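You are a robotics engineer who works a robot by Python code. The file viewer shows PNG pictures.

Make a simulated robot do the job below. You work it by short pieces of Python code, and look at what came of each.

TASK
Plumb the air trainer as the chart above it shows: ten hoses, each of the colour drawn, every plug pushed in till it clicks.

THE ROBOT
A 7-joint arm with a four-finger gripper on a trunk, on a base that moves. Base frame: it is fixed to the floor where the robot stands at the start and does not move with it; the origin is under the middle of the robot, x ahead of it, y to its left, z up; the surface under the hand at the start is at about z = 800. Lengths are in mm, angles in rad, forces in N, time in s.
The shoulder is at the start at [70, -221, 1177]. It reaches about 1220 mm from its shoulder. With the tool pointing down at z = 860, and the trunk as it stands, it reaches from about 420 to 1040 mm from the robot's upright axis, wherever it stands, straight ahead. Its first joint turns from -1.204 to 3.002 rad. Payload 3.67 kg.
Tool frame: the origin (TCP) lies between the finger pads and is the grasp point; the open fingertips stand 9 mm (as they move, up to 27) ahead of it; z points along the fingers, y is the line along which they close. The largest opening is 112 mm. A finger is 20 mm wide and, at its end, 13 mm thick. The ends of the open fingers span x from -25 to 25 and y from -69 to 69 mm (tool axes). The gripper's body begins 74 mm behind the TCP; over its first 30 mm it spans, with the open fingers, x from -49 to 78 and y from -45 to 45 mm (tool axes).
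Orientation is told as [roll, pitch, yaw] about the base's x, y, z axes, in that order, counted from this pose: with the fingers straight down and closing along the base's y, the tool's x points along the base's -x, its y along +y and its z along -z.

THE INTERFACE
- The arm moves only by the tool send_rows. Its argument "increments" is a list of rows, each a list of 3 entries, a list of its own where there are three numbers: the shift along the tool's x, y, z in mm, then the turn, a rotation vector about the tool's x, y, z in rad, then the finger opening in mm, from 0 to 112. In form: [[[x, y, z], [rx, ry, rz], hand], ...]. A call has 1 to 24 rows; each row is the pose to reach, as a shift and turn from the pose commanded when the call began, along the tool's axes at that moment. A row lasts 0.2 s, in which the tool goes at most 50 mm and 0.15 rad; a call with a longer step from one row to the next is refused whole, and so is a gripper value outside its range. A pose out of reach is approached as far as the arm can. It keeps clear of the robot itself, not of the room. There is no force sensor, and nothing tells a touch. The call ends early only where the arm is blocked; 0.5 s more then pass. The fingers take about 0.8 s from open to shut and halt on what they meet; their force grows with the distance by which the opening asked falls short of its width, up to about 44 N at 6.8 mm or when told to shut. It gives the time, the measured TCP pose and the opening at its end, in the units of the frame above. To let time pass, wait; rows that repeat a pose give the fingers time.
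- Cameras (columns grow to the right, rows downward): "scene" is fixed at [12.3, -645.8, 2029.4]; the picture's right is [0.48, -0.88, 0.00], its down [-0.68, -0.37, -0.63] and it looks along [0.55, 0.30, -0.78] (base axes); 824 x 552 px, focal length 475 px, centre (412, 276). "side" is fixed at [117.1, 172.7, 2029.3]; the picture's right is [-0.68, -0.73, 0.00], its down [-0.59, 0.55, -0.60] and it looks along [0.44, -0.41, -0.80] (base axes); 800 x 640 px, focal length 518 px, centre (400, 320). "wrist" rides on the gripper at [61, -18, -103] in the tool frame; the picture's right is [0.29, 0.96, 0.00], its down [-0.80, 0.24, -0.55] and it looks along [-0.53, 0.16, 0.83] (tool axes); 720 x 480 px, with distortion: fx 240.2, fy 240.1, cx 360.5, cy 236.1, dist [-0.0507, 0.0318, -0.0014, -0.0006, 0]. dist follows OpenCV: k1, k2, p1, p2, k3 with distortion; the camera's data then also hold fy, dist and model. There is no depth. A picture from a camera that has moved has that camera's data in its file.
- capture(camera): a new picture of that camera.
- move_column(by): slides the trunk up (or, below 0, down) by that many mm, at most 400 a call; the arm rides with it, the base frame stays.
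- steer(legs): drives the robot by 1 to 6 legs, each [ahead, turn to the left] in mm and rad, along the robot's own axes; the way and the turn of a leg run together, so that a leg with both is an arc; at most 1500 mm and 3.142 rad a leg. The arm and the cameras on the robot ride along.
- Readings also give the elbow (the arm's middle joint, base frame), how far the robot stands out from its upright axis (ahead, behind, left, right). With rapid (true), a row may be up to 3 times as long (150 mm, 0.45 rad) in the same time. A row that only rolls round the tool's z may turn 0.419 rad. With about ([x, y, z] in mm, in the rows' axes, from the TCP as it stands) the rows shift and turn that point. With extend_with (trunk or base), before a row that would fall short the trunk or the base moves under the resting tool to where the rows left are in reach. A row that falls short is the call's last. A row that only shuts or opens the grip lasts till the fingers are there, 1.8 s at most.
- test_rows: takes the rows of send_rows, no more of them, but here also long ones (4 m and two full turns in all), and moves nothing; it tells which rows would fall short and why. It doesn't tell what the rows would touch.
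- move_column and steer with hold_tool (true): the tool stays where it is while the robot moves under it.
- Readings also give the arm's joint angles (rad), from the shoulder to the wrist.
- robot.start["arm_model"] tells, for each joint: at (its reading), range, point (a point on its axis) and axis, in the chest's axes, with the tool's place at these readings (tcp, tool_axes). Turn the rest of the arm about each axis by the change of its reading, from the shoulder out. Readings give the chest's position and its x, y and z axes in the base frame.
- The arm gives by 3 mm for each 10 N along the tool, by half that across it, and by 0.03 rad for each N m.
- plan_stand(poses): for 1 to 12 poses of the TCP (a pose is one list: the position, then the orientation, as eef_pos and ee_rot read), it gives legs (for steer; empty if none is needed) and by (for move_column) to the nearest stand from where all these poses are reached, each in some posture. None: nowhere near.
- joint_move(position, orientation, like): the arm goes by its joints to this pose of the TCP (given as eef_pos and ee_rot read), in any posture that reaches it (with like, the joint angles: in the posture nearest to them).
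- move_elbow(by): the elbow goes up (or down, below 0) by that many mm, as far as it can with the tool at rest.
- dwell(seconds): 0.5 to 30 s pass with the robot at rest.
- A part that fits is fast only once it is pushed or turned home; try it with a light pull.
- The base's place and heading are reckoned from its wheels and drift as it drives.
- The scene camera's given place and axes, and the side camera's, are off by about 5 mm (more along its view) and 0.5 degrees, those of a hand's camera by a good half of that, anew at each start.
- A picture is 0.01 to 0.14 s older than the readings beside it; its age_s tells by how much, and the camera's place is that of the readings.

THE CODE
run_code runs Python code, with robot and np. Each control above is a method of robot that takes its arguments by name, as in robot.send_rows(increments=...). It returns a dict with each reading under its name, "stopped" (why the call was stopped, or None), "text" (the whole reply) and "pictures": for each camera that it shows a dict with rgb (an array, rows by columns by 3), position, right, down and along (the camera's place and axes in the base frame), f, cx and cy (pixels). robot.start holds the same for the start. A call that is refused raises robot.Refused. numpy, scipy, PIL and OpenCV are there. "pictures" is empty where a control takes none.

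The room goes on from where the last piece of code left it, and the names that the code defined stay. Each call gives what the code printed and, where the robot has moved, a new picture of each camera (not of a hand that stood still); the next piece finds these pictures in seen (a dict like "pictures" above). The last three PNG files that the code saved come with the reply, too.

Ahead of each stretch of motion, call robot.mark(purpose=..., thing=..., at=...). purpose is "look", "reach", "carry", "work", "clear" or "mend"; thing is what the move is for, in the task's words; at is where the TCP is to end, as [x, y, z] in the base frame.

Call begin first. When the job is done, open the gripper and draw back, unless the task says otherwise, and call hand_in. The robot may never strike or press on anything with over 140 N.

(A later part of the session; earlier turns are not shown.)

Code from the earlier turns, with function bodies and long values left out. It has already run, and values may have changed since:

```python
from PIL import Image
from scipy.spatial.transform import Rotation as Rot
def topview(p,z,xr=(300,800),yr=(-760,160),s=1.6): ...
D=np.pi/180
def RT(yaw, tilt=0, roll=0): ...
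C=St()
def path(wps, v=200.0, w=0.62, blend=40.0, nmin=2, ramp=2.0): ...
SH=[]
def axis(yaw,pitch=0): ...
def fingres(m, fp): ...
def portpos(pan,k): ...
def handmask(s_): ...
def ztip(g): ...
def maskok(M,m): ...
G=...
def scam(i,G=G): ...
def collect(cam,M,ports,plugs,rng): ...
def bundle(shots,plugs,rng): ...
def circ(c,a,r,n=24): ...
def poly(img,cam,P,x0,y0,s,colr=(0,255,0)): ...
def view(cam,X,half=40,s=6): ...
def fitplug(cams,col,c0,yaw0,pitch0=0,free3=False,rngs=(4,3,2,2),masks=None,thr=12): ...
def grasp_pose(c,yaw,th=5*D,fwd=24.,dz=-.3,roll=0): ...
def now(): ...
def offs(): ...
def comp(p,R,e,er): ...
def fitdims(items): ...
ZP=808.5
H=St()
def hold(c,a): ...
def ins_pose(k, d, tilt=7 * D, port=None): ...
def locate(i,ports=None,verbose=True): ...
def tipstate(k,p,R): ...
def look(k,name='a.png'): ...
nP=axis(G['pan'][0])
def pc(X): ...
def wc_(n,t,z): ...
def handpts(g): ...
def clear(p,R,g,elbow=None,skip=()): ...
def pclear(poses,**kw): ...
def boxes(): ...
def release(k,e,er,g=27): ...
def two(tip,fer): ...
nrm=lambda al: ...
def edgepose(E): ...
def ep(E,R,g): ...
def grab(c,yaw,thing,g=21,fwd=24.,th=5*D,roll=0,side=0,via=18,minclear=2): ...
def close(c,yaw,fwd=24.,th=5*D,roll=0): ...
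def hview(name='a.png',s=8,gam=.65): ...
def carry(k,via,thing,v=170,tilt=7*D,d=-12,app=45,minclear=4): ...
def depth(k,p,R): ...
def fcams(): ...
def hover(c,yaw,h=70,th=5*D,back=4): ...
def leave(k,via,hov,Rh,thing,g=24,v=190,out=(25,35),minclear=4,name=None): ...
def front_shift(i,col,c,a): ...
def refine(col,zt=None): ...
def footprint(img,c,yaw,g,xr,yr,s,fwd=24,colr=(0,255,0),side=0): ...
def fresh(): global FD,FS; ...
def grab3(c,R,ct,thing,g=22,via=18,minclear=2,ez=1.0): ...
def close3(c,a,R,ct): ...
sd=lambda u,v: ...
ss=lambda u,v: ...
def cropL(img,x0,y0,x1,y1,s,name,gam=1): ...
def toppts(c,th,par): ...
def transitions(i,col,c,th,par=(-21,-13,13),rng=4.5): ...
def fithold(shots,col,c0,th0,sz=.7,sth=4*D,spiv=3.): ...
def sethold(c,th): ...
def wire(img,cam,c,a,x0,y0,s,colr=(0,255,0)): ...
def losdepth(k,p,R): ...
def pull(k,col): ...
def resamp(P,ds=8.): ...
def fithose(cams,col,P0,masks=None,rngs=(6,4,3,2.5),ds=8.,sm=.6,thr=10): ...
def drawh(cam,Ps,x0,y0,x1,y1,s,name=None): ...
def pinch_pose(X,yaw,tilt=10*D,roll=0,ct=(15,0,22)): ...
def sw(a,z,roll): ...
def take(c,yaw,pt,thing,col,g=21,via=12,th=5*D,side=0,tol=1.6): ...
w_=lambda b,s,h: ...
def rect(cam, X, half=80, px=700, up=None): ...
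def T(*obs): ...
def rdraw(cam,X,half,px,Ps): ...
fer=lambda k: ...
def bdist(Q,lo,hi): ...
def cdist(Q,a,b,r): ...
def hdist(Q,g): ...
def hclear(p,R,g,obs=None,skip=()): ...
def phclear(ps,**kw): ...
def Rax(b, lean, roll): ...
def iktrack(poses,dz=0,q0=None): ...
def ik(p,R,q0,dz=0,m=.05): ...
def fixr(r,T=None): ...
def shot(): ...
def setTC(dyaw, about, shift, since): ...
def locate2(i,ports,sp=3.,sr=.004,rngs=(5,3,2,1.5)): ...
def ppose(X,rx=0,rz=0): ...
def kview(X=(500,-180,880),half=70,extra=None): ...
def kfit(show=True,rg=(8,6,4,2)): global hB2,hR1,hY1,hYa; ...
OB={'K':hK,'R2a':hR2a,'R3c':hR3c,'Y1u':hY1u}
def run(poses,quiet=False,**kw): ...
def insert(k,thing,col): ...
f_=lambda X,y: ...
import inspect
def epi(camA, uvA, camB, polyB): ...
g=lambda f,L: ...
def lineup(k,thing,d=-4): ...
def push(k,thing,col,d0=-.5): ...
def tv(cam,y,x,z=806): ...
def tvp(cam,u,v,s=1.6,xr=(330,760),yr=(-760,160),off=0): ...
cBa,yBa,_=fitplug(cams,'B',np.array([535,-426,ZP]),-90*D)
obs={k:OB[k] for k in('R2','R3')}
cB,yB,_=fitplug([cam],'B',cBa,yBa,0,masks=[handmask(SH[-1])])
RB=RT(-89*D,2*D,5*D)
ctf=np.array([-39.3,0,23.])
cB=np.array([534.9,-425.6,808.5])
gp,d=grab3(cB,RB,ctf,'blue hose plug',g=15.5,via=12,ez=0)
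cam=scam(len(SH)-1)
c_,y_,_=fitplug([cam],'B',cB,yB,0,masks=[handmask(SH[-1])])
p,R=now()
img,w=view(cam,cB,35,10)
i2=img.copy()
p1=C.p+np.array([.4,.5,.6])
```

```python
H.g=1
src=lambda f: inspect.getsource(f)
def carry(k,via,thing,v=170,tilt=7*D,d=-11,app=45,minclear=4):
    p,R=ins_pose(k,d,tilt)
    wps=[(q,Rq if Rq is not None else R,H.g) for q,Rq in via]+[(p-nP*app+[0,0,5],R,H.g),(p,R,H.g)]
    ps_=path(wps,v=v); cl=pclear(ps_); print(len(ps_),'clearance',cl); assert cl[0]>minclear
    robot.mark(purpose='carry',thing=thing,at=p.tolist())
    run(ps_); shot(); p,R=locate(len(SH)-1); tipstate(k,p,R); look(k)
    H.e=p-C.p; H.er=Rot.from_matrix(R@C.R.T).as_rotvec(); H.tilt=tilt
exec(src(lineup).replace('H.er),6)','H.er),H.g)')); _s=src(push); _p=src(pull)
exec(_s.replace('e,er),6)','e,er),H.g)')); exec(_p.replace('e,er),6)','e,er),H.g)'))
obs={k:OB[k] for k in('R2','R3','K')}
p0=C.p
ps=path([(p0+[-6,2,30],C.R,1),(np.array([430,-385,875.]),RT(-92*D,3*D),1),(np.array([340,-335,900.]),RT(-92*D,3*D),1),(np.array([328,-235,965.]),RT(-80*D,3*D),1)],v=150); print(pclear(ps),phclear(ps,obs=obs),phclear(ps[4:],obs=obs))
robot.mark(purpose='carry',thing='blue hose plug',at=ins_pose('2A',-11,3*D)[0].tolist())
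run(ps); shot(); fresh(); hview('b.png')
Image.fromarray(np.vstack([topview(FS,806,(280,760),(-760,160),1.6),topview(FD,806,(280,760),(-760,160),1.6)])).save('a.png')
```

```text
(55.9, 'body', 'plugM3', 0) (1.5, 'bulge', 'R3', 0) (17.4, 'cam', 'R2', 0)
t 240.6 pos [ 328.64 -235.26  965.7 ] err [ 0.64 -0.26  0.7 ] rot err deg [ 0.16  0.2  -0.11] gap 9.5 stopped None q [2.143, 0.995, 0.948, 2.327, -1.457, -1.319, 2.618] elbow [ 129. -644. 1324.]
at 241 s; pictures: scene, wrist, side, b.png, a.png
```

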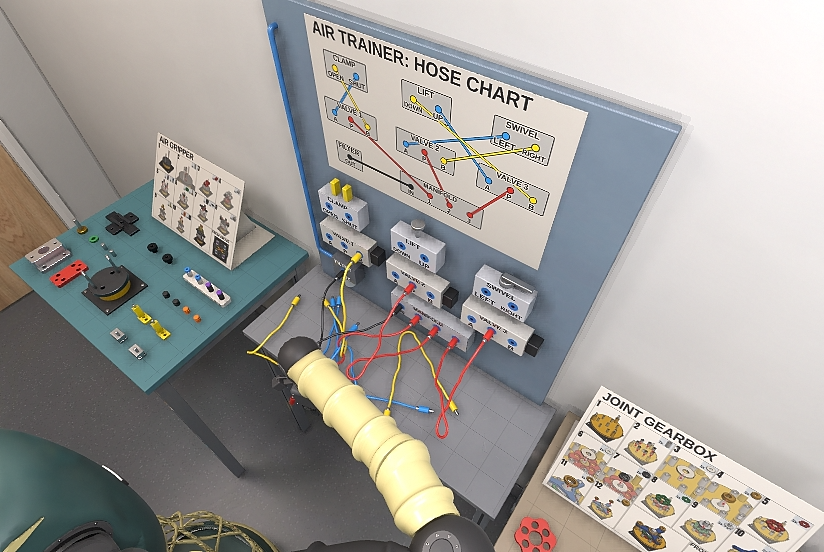

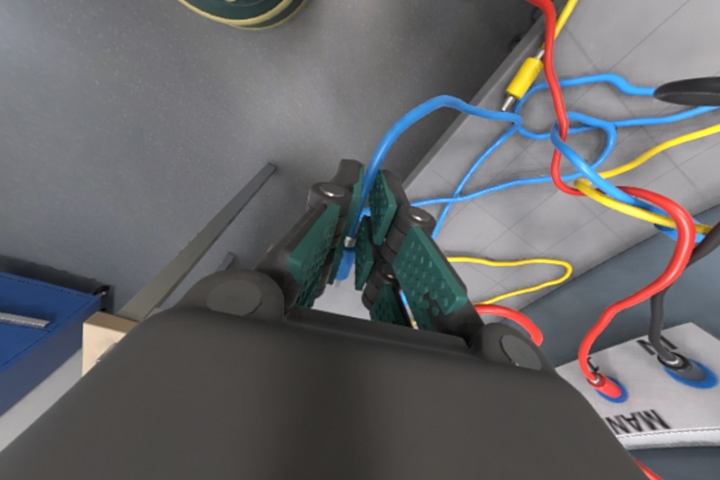

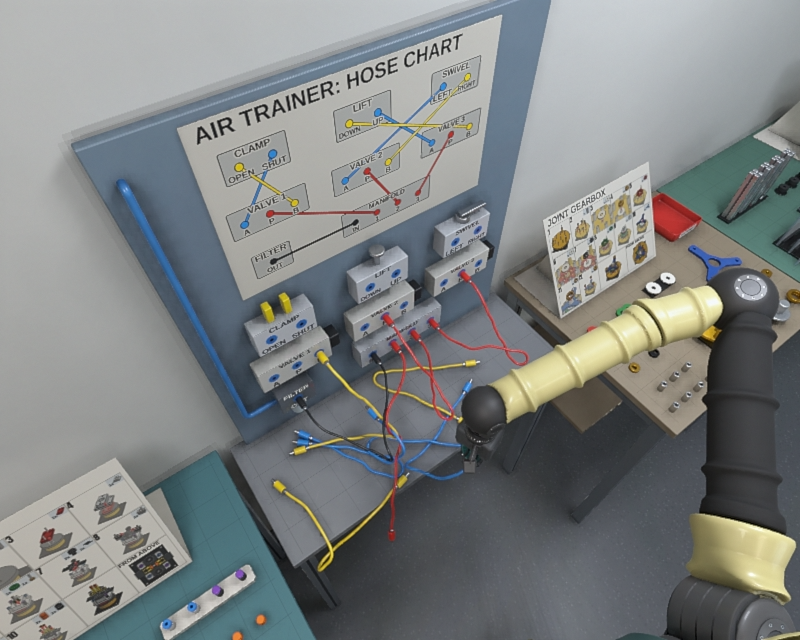

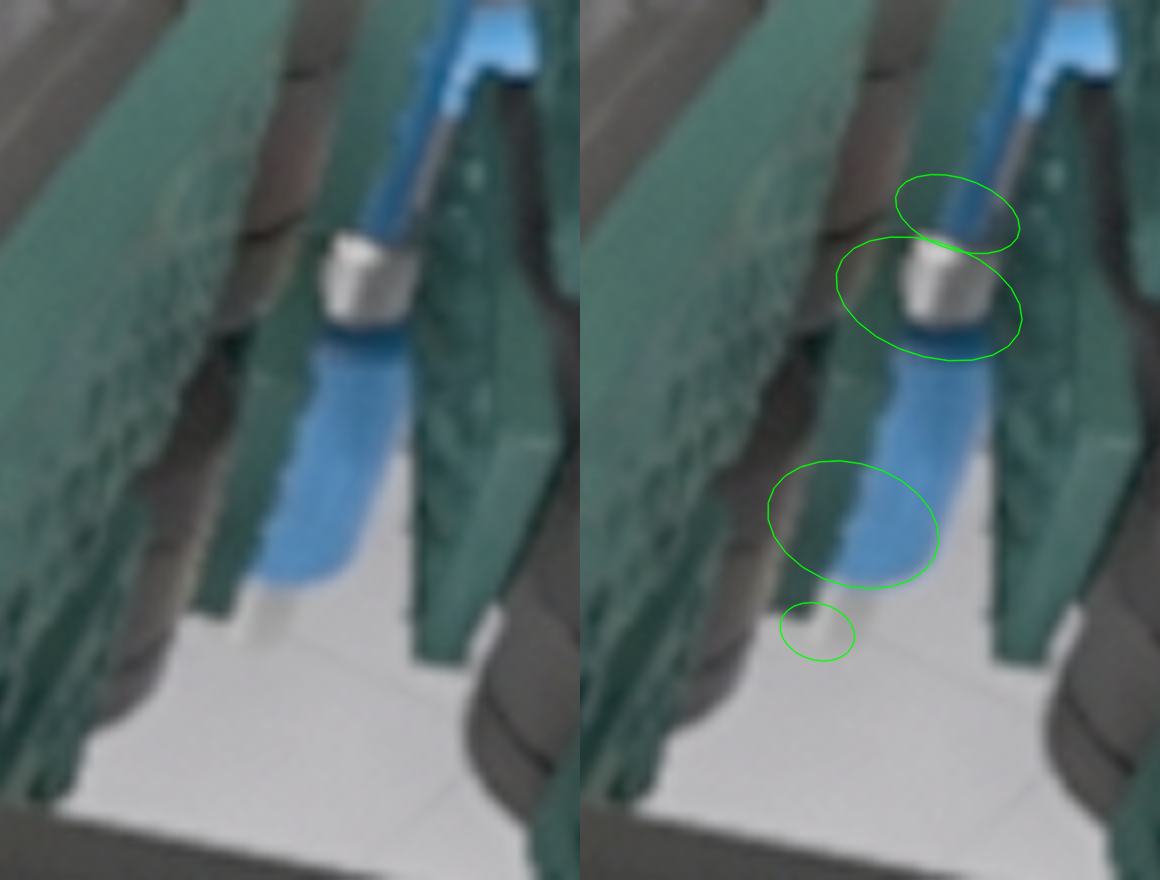

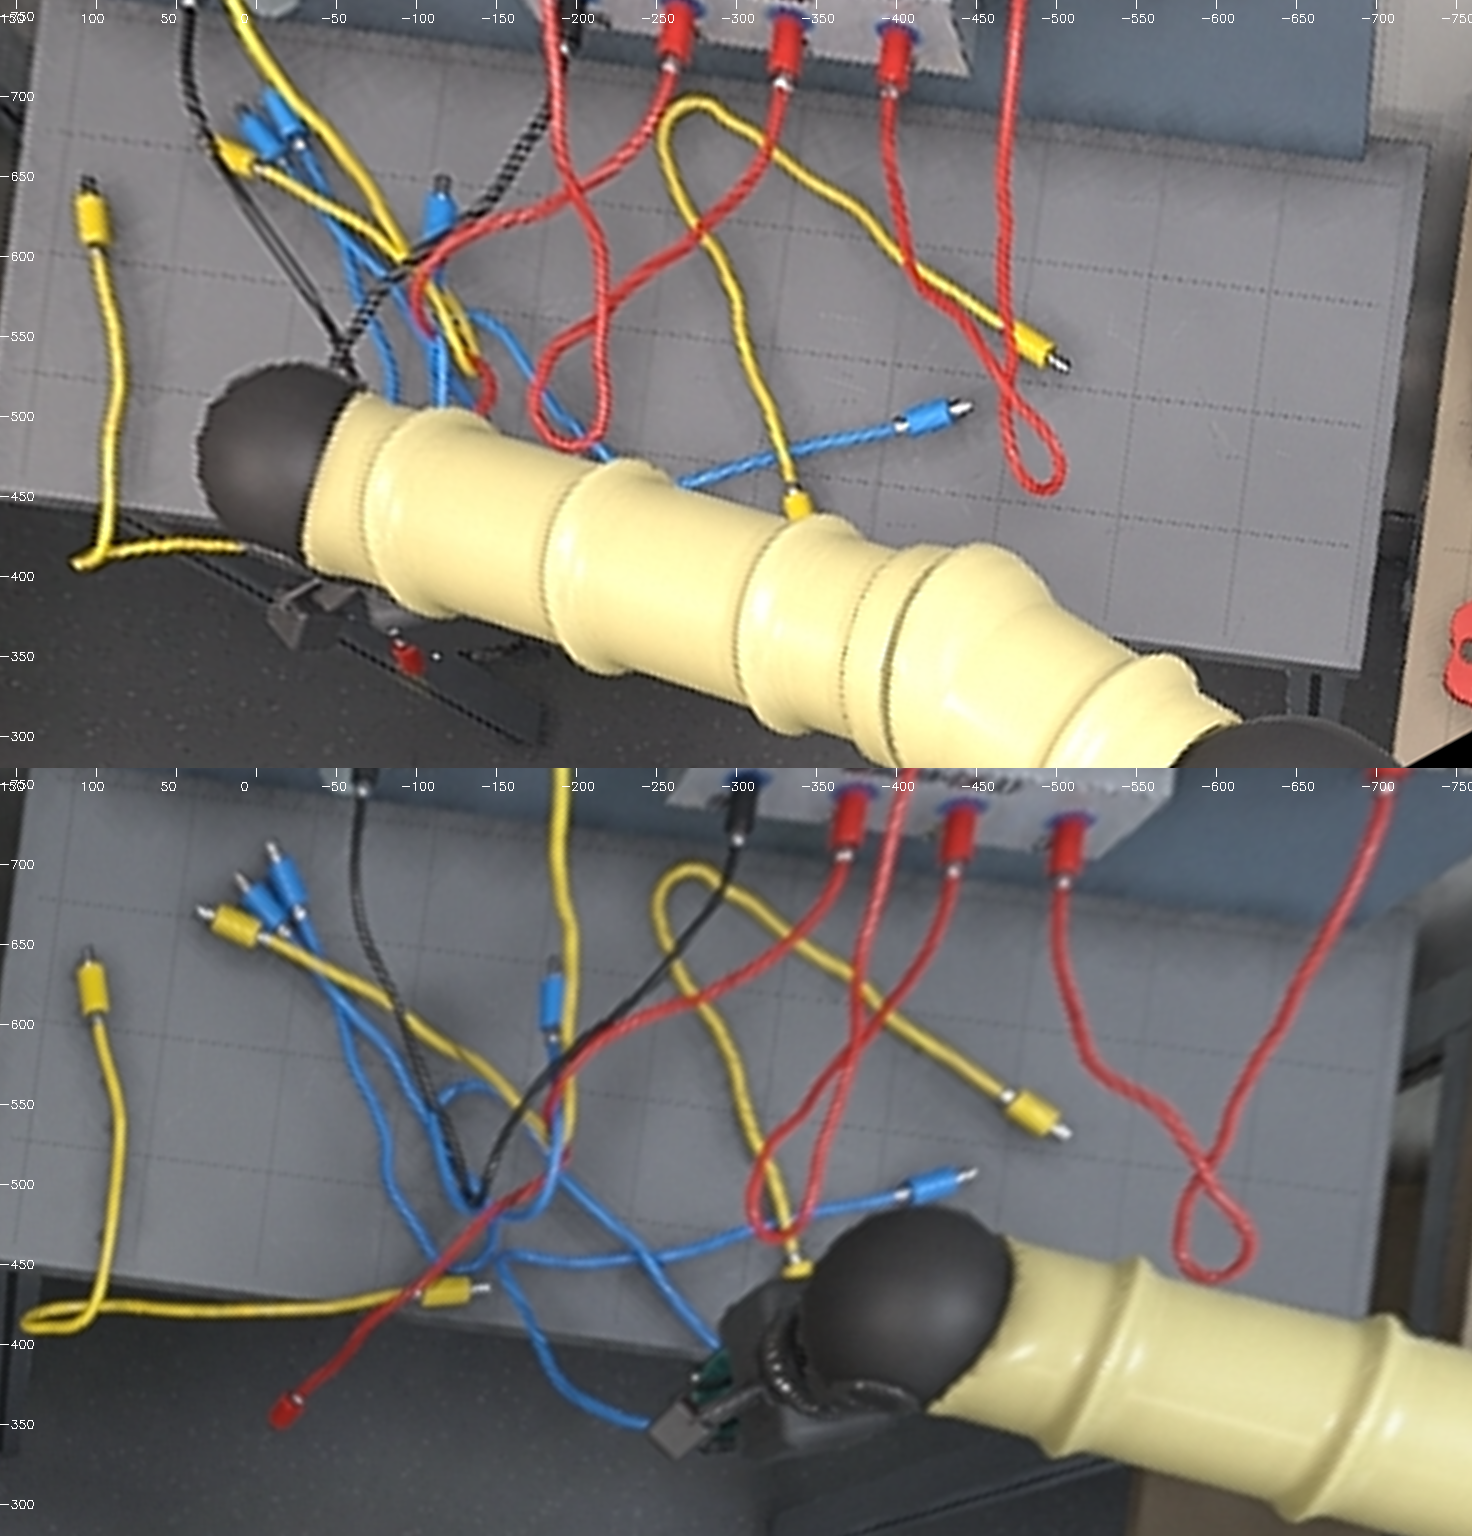

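```python
sethold(*fithold([len(SH)-1],'B',H.c.copy(),H.th,sz=.7,sth=2.5*D))
tl=H.th+1*D
print(clear(*ins_pose('2A',13,tl),9.5),clear(*ins_pose('2A',19,tl),9.5))
via=[(np.array([400,-205,1065.]),RT(-42*D,3*D)),(np.array([490,-210,1105.]),RT(-14*D,3*D))]
p,R=ins_pose('2A',-11,tl); ps=path([(a,b,1) for a,b in via]+[(p-nP*45+[0,0,5],R,1),(p,R,1)],v=170); print(phclear(ps,obs=obs))
carry('2A',via,'blue hose plug',tilt=tl); fresh()
Image.fromarray(np.vstack([topview(FS,806,(280,760),(-760,160),1.6),topview(FD,806,(280,760),(-760,160),1.6)])).save('b.png')
```

```text
in hand [-39.22  22.31] angle 5.3 [ 0.39 -0.92  0.3   0.14  1.3  -0.12]
(19.1, 'bulge', 'top') (13.1, 'bulge', 'top')
(36.8, 'tip', 'R2', 14)
15 clearance (37.5, 'tip', 'plug2P', 14)
t 244.1 pos [ 602.7  -224.56 1089.3 ] err [ 1.55  0.65 -1.52] rot err deg [0.08 0.18 0.34] gap 9.5 stopped None q [2.037, 0.744, 1.171, 1.66, -1.328, -1.412, 0.967] elbow [ 230. -551. 1344.]
locate [ 0.18 -0.59 -0.35] [ 0.    0.16 -0.19] bias -0.11 [('1A', 28), ('OUT', 20), ('2A', 10), ('2B', 22), ('M2', 17), ('M3', 19)] rms 0.28
tip vs 2A depth -9.4 left 1.5 up -1.6 | axis left 0.1 up 0.7 deg
at 244 s; pictures: scene, wrist, side, a.png, b.png
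```

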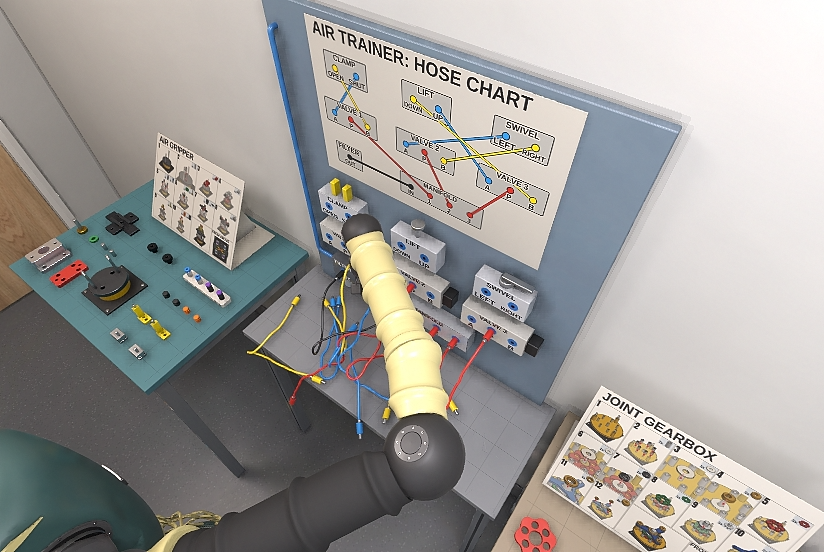

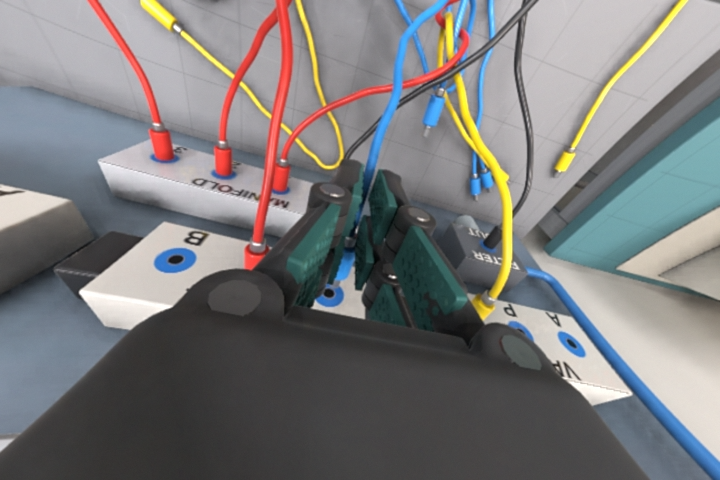

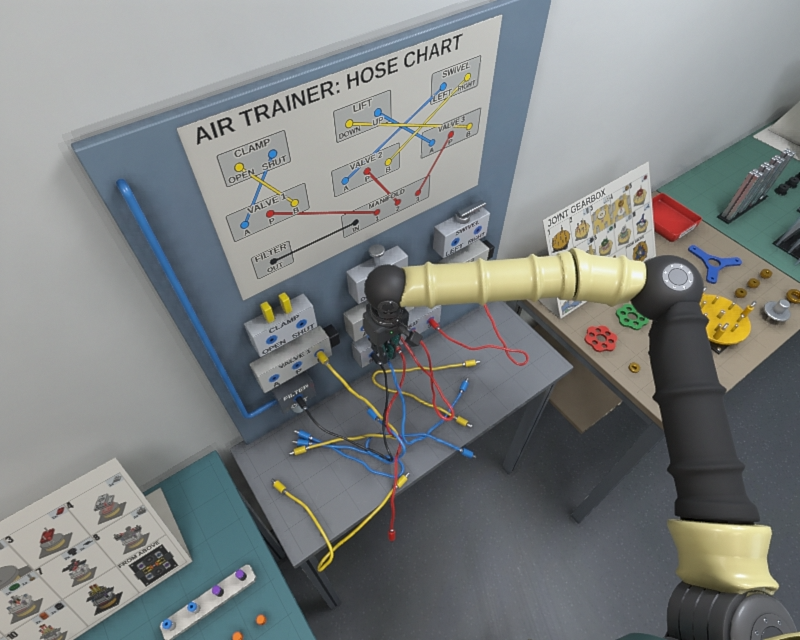

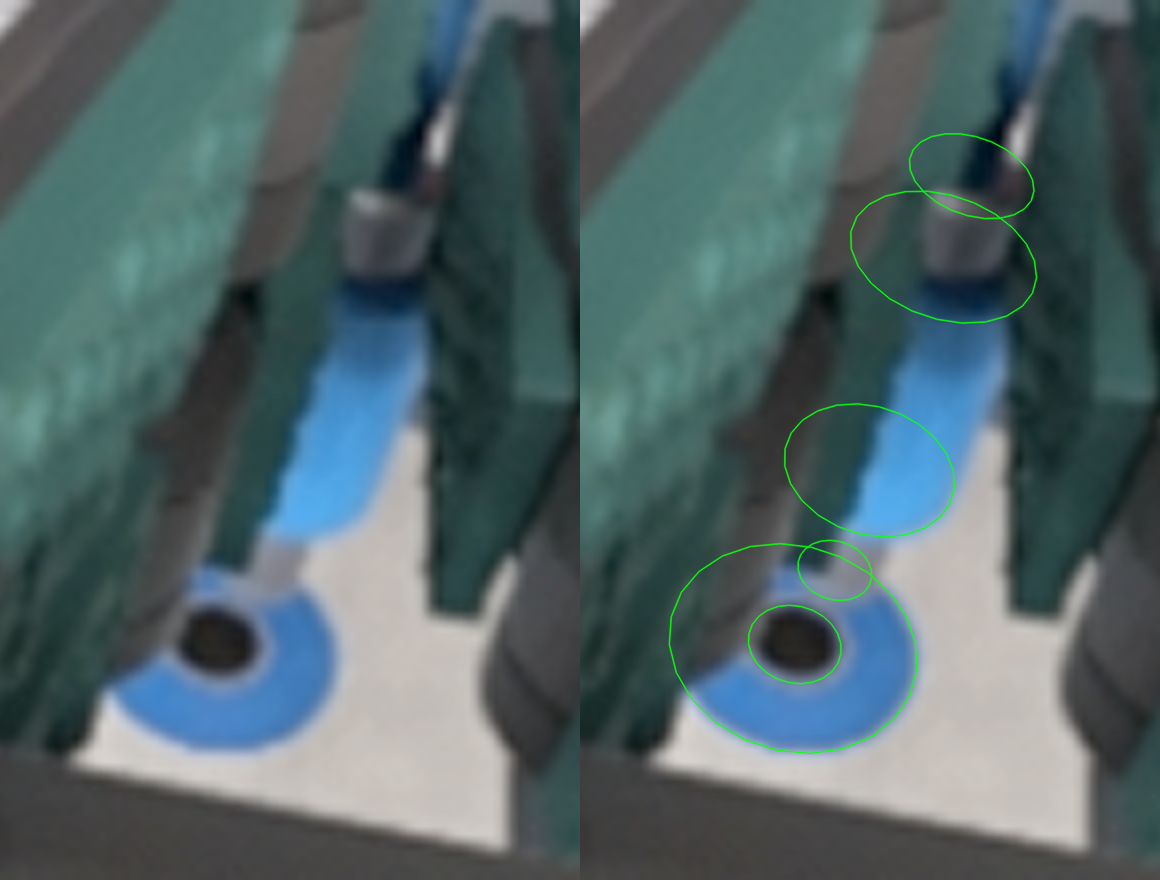

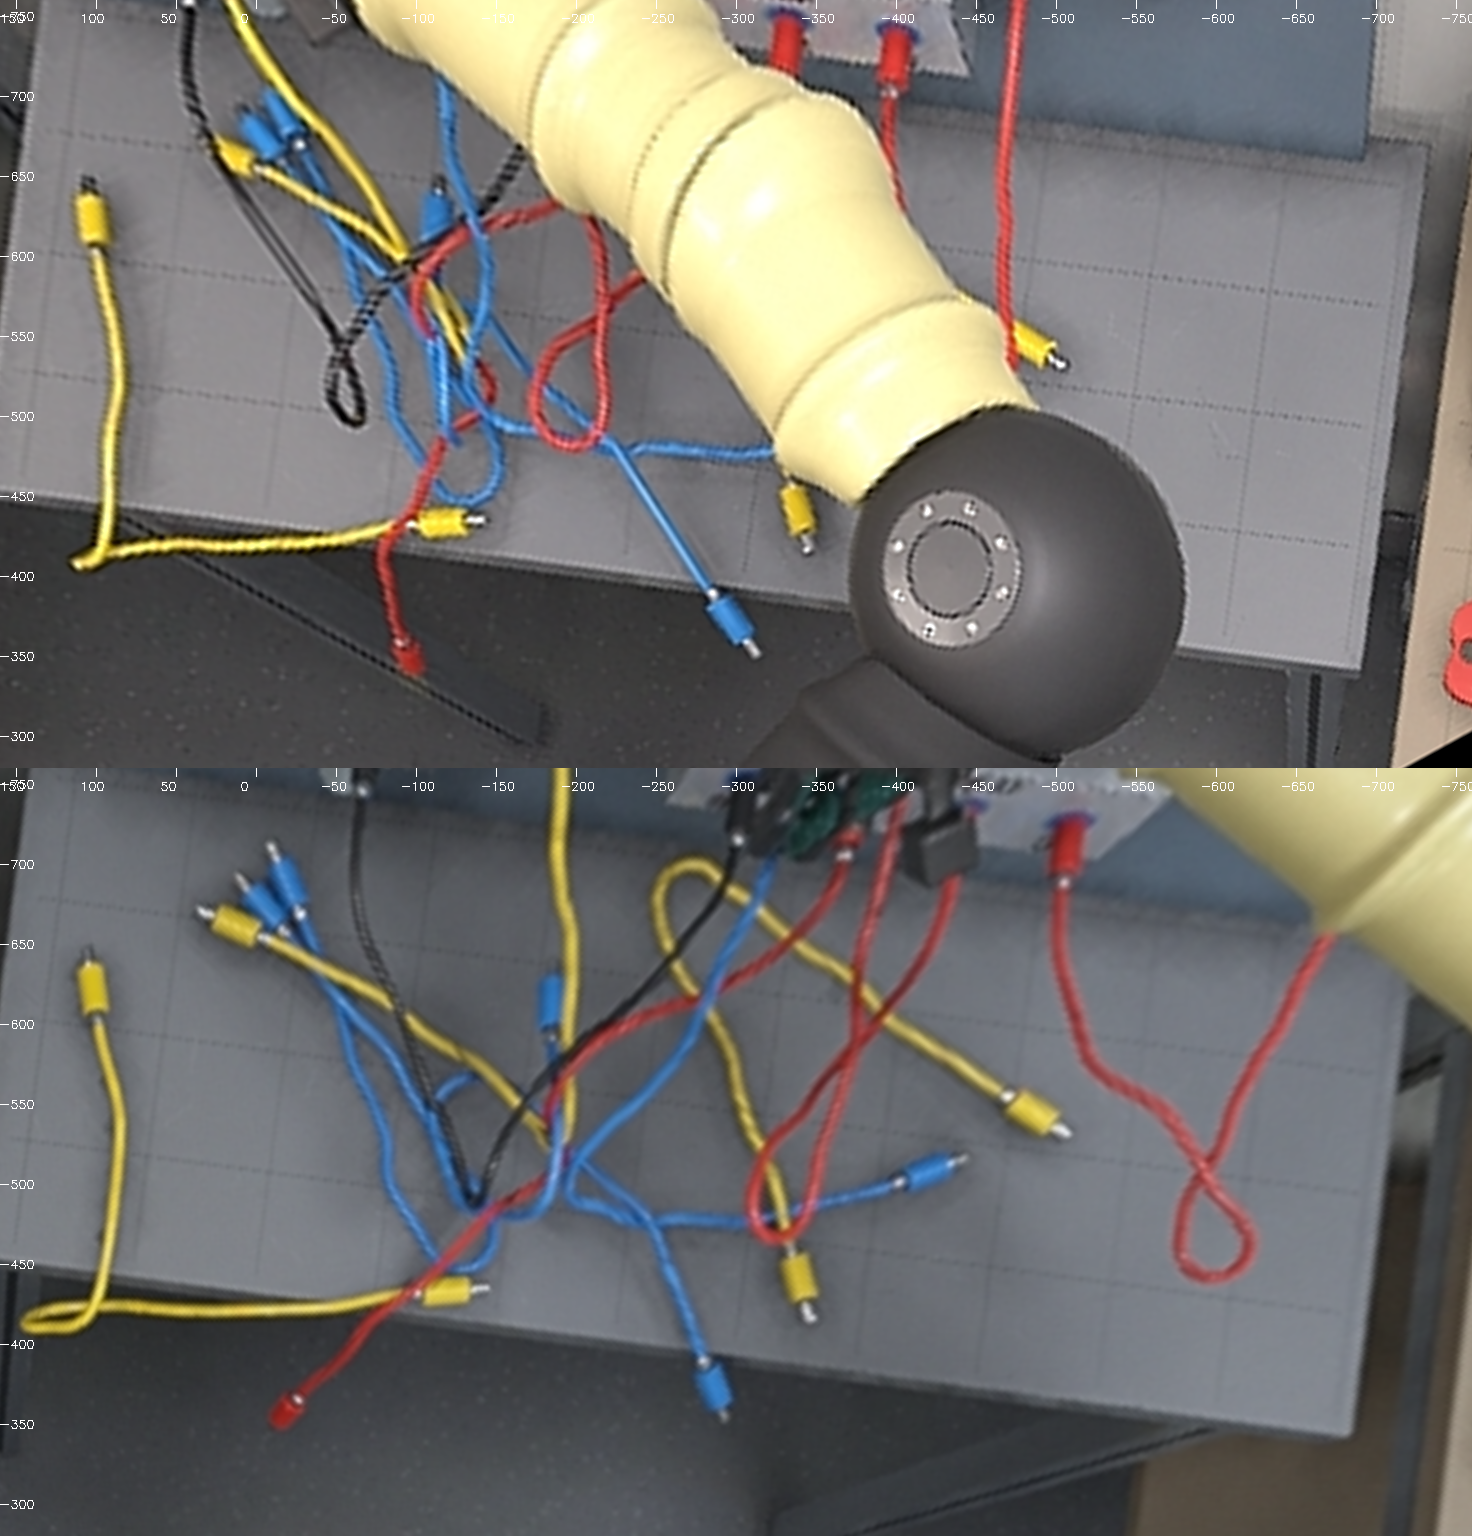

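```python
i=len(SH)-1; cam=scam(i); p,R=now(); d=G['dS'][i]; p=p+d[:3]; R=Rot.from_rotvec(d[3:]).as_matrix()@R
ims=[]
for th,yw,c0 in((5.3,0,H.c),(3.5,1.2,np.array([-39.4,.4,22.2])),(2,1.8,np.array([-39.2,.6,21.7]))):
    a=np.array([-np.cos(th*D),np.sin(yw*D),np.sin(th*D)]); a/=np.linalg.norm(a)
    img,w=view(cam,p+R@(H.c+H.a*8),26,14); img=(255*(img/255.)**.75).astype(np.uint8); wire(img,cam,p+R@c0,R@a,*w); ims.append(img[:,80:660])
Image.fromarray(np.hstack(ims)).save('a.png')
```

```text
at 244 s; pictures: a.png
```

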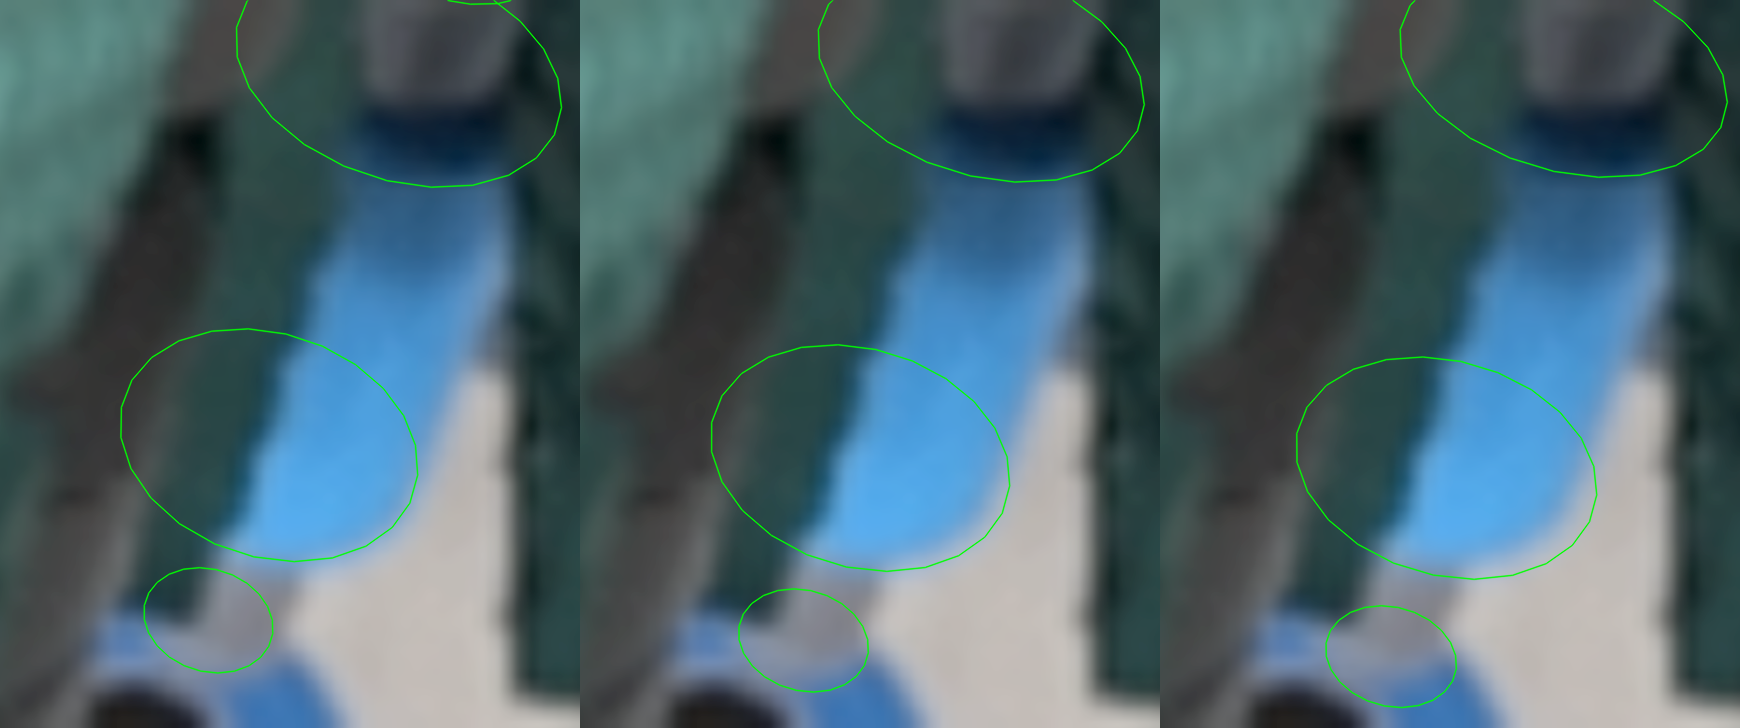

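```python
H.c=np.array([-39.25,.3,22.3]); H.th=4.8*D; H.a=np.array([-np.cos(H.th),np.sin(.9*D),np.sin(H.th)]); H.a/=np.linalg.norm(H.a); H.tilt=5.5*D
off,dep=lineup('2A','blue hose plug',d=-3.5)
if off<1.2: print(push('2A','blue hose plug','B'))
```

```text
locate [-0.15 -0.43 -0.2 ] [ 0.03  0.13 -0.08] bias -0.10 [('1A', 28), ('OUT', 17), ('2A', 12), ('2B', 27), ('M2', 19), ('M3', 17)] rms 0.23
tip vs 2A depth -3.1 left -0.1 up -0.3 | axis left 1.0 up 0.8 deg
tip vs 2A depth 12.4 left 0.3 up -0.0 | axis left 0.8 up 0.2 deg
tip vs 2A depth 12.2 left 0.2 up 0.2 | axis left 1.1 up 1.3 deg
holds 12.43 12.17 los 12.4 12.39 gap 9.6
True
at 247 s; pictures: scene, wrist, side, a.png
```

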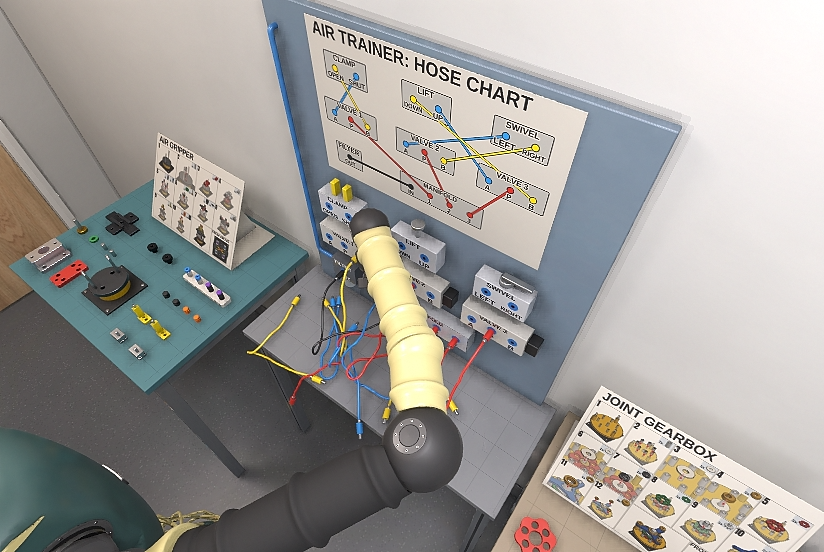

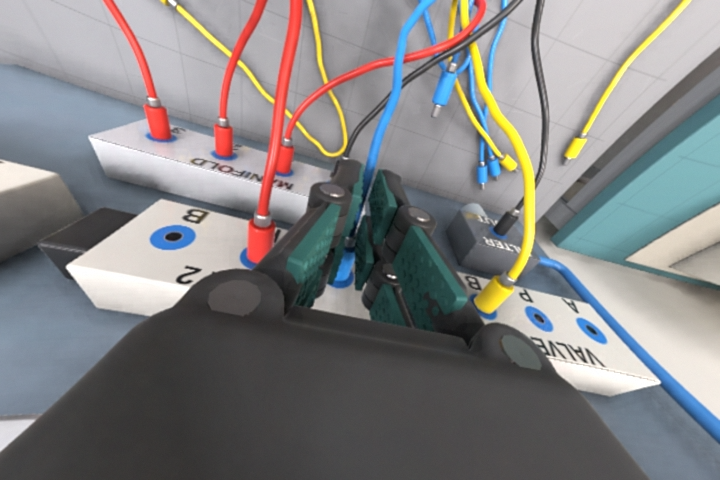

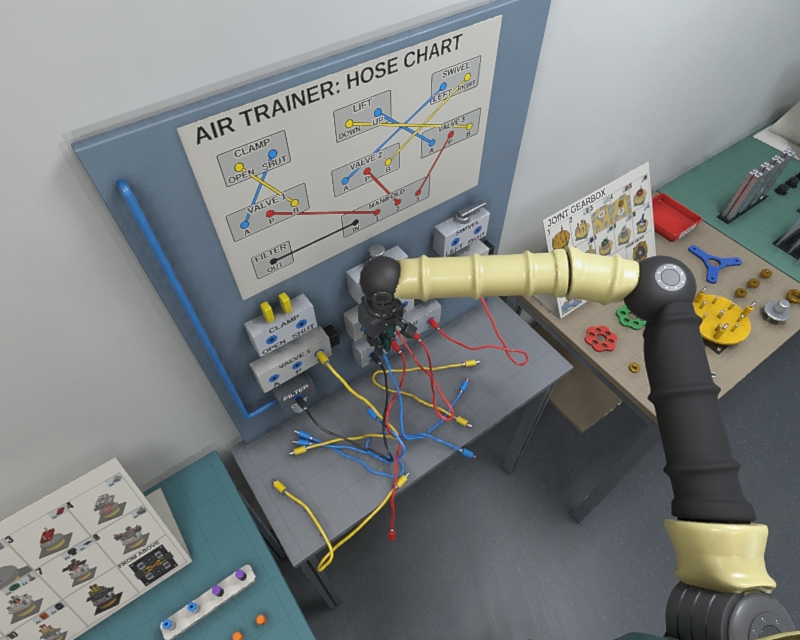

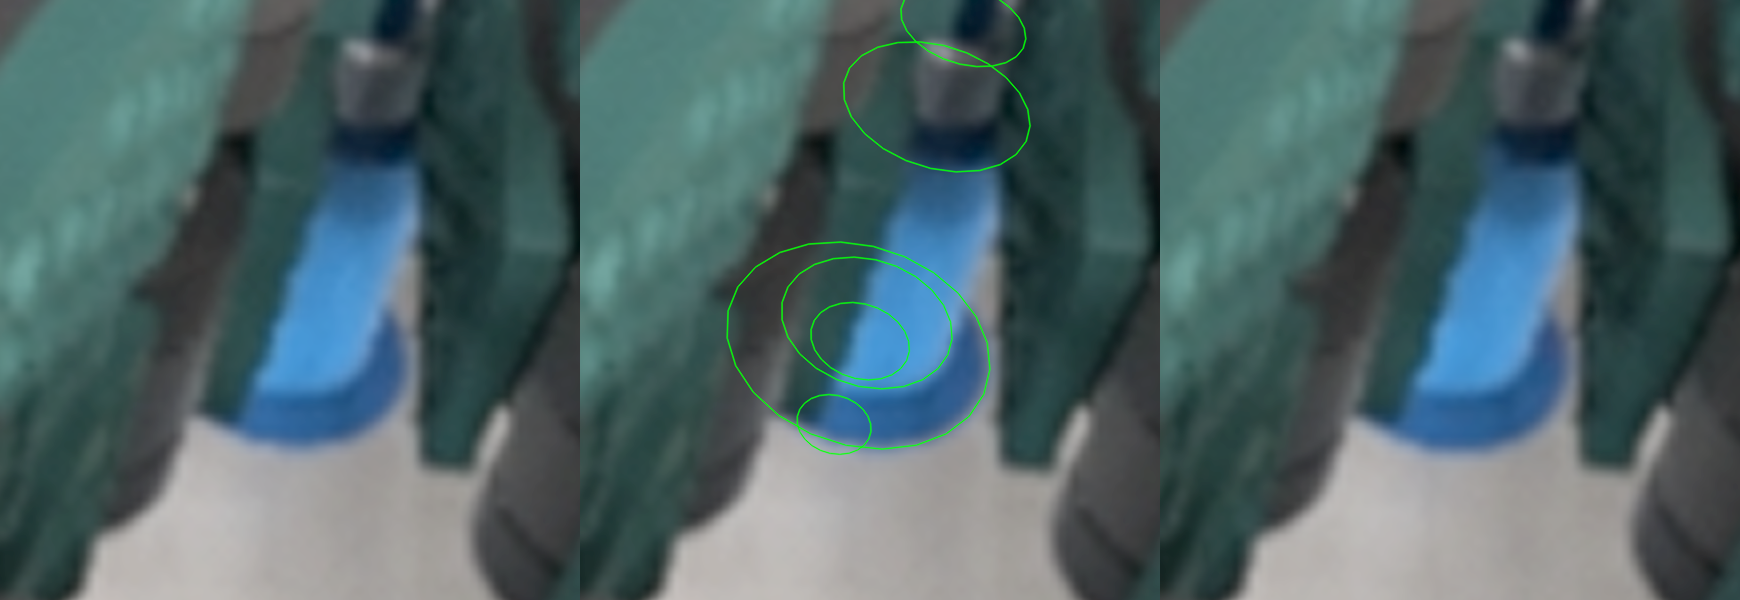

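```python
fresh()
cYb,yYb,_=fitplug([FD,FS],'Y',np.array([440,-338,ZP]),-165*D)
RY=RT(yYb+np.pi,0); ctv=np.array([-18,0,22.]); pY=cYb-RY@ctv; hov=pY+[-5,-3,40]
via=[(np.array([520,-300,1125.]),RT(0,3*D)),(np.array([425,-358,1040.]),RT(10*D,0))]
p,R=comp(*ins_pose('2A',H.home,H.tilt),H.e,H.er); save=(C.p,C.R,C.g); C.p,C.R,C.g=p,R,27
ps=path([(p-nP*25+[0,0,35],R,27)]+[(a,b,24) for a,b in via]+[(hov,RY,24)],v=190); C.p,C.R,C.g=save
print(phclear(ps,obs=obs),hclear(pY,RY,22,obs))
assert phclear(ps,obs=obs)[0]>3
leave('2A',via,hov,RY,'yellow hose plug',name='blue hose plug'); H.g=6
cam=scam(len(SH)-1); fresh()
cYb,yYb,_=fitplug([cam],'Y',cYb,yYb,0,masks=[handmask(SH[-1])])
img,w=view(cam,cYb,60,7); i2=img.copy(); wire(img,cam,cYb,axis(yYb,0),*w)
Image.fromarray(np.hstack([i2,img])).save('a.png')
Image.fromarray(np.vstack([topview(FS,806,(280,760),(-760,160),1.6),topview(FD,806,(280,760),(-760,160),1.6)])).save('b.png')
```

```text
plug [ 440.7  -338.5   808.49] yaw -164.0 pitch -0.0 n [26, 26] rms 0.35
(18.7, 'body', 'R2', 13) (14.6, 'body', 'R2')
14 clearance (50.3, 'tip', 'plug2P', 0)
t 251.0 pos [ 418.49 -347.2   869.  ] err [ 0.09 -0.73 -1.49] rot err deg [-0.04  0.35  0.08] gap 23.8 stopped None q [1.902, 1.126, 0.993, 2.063, -1.569, -1.269, 0.611] elbow [ 102. -678. 1237.]
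plug [ 439.73 -338.98  808.49] yaw -165.4 pitch 0.0 n [17] rms 0.13
at 251 s; pictures: scene, wrist, side, a.png, b.png
```

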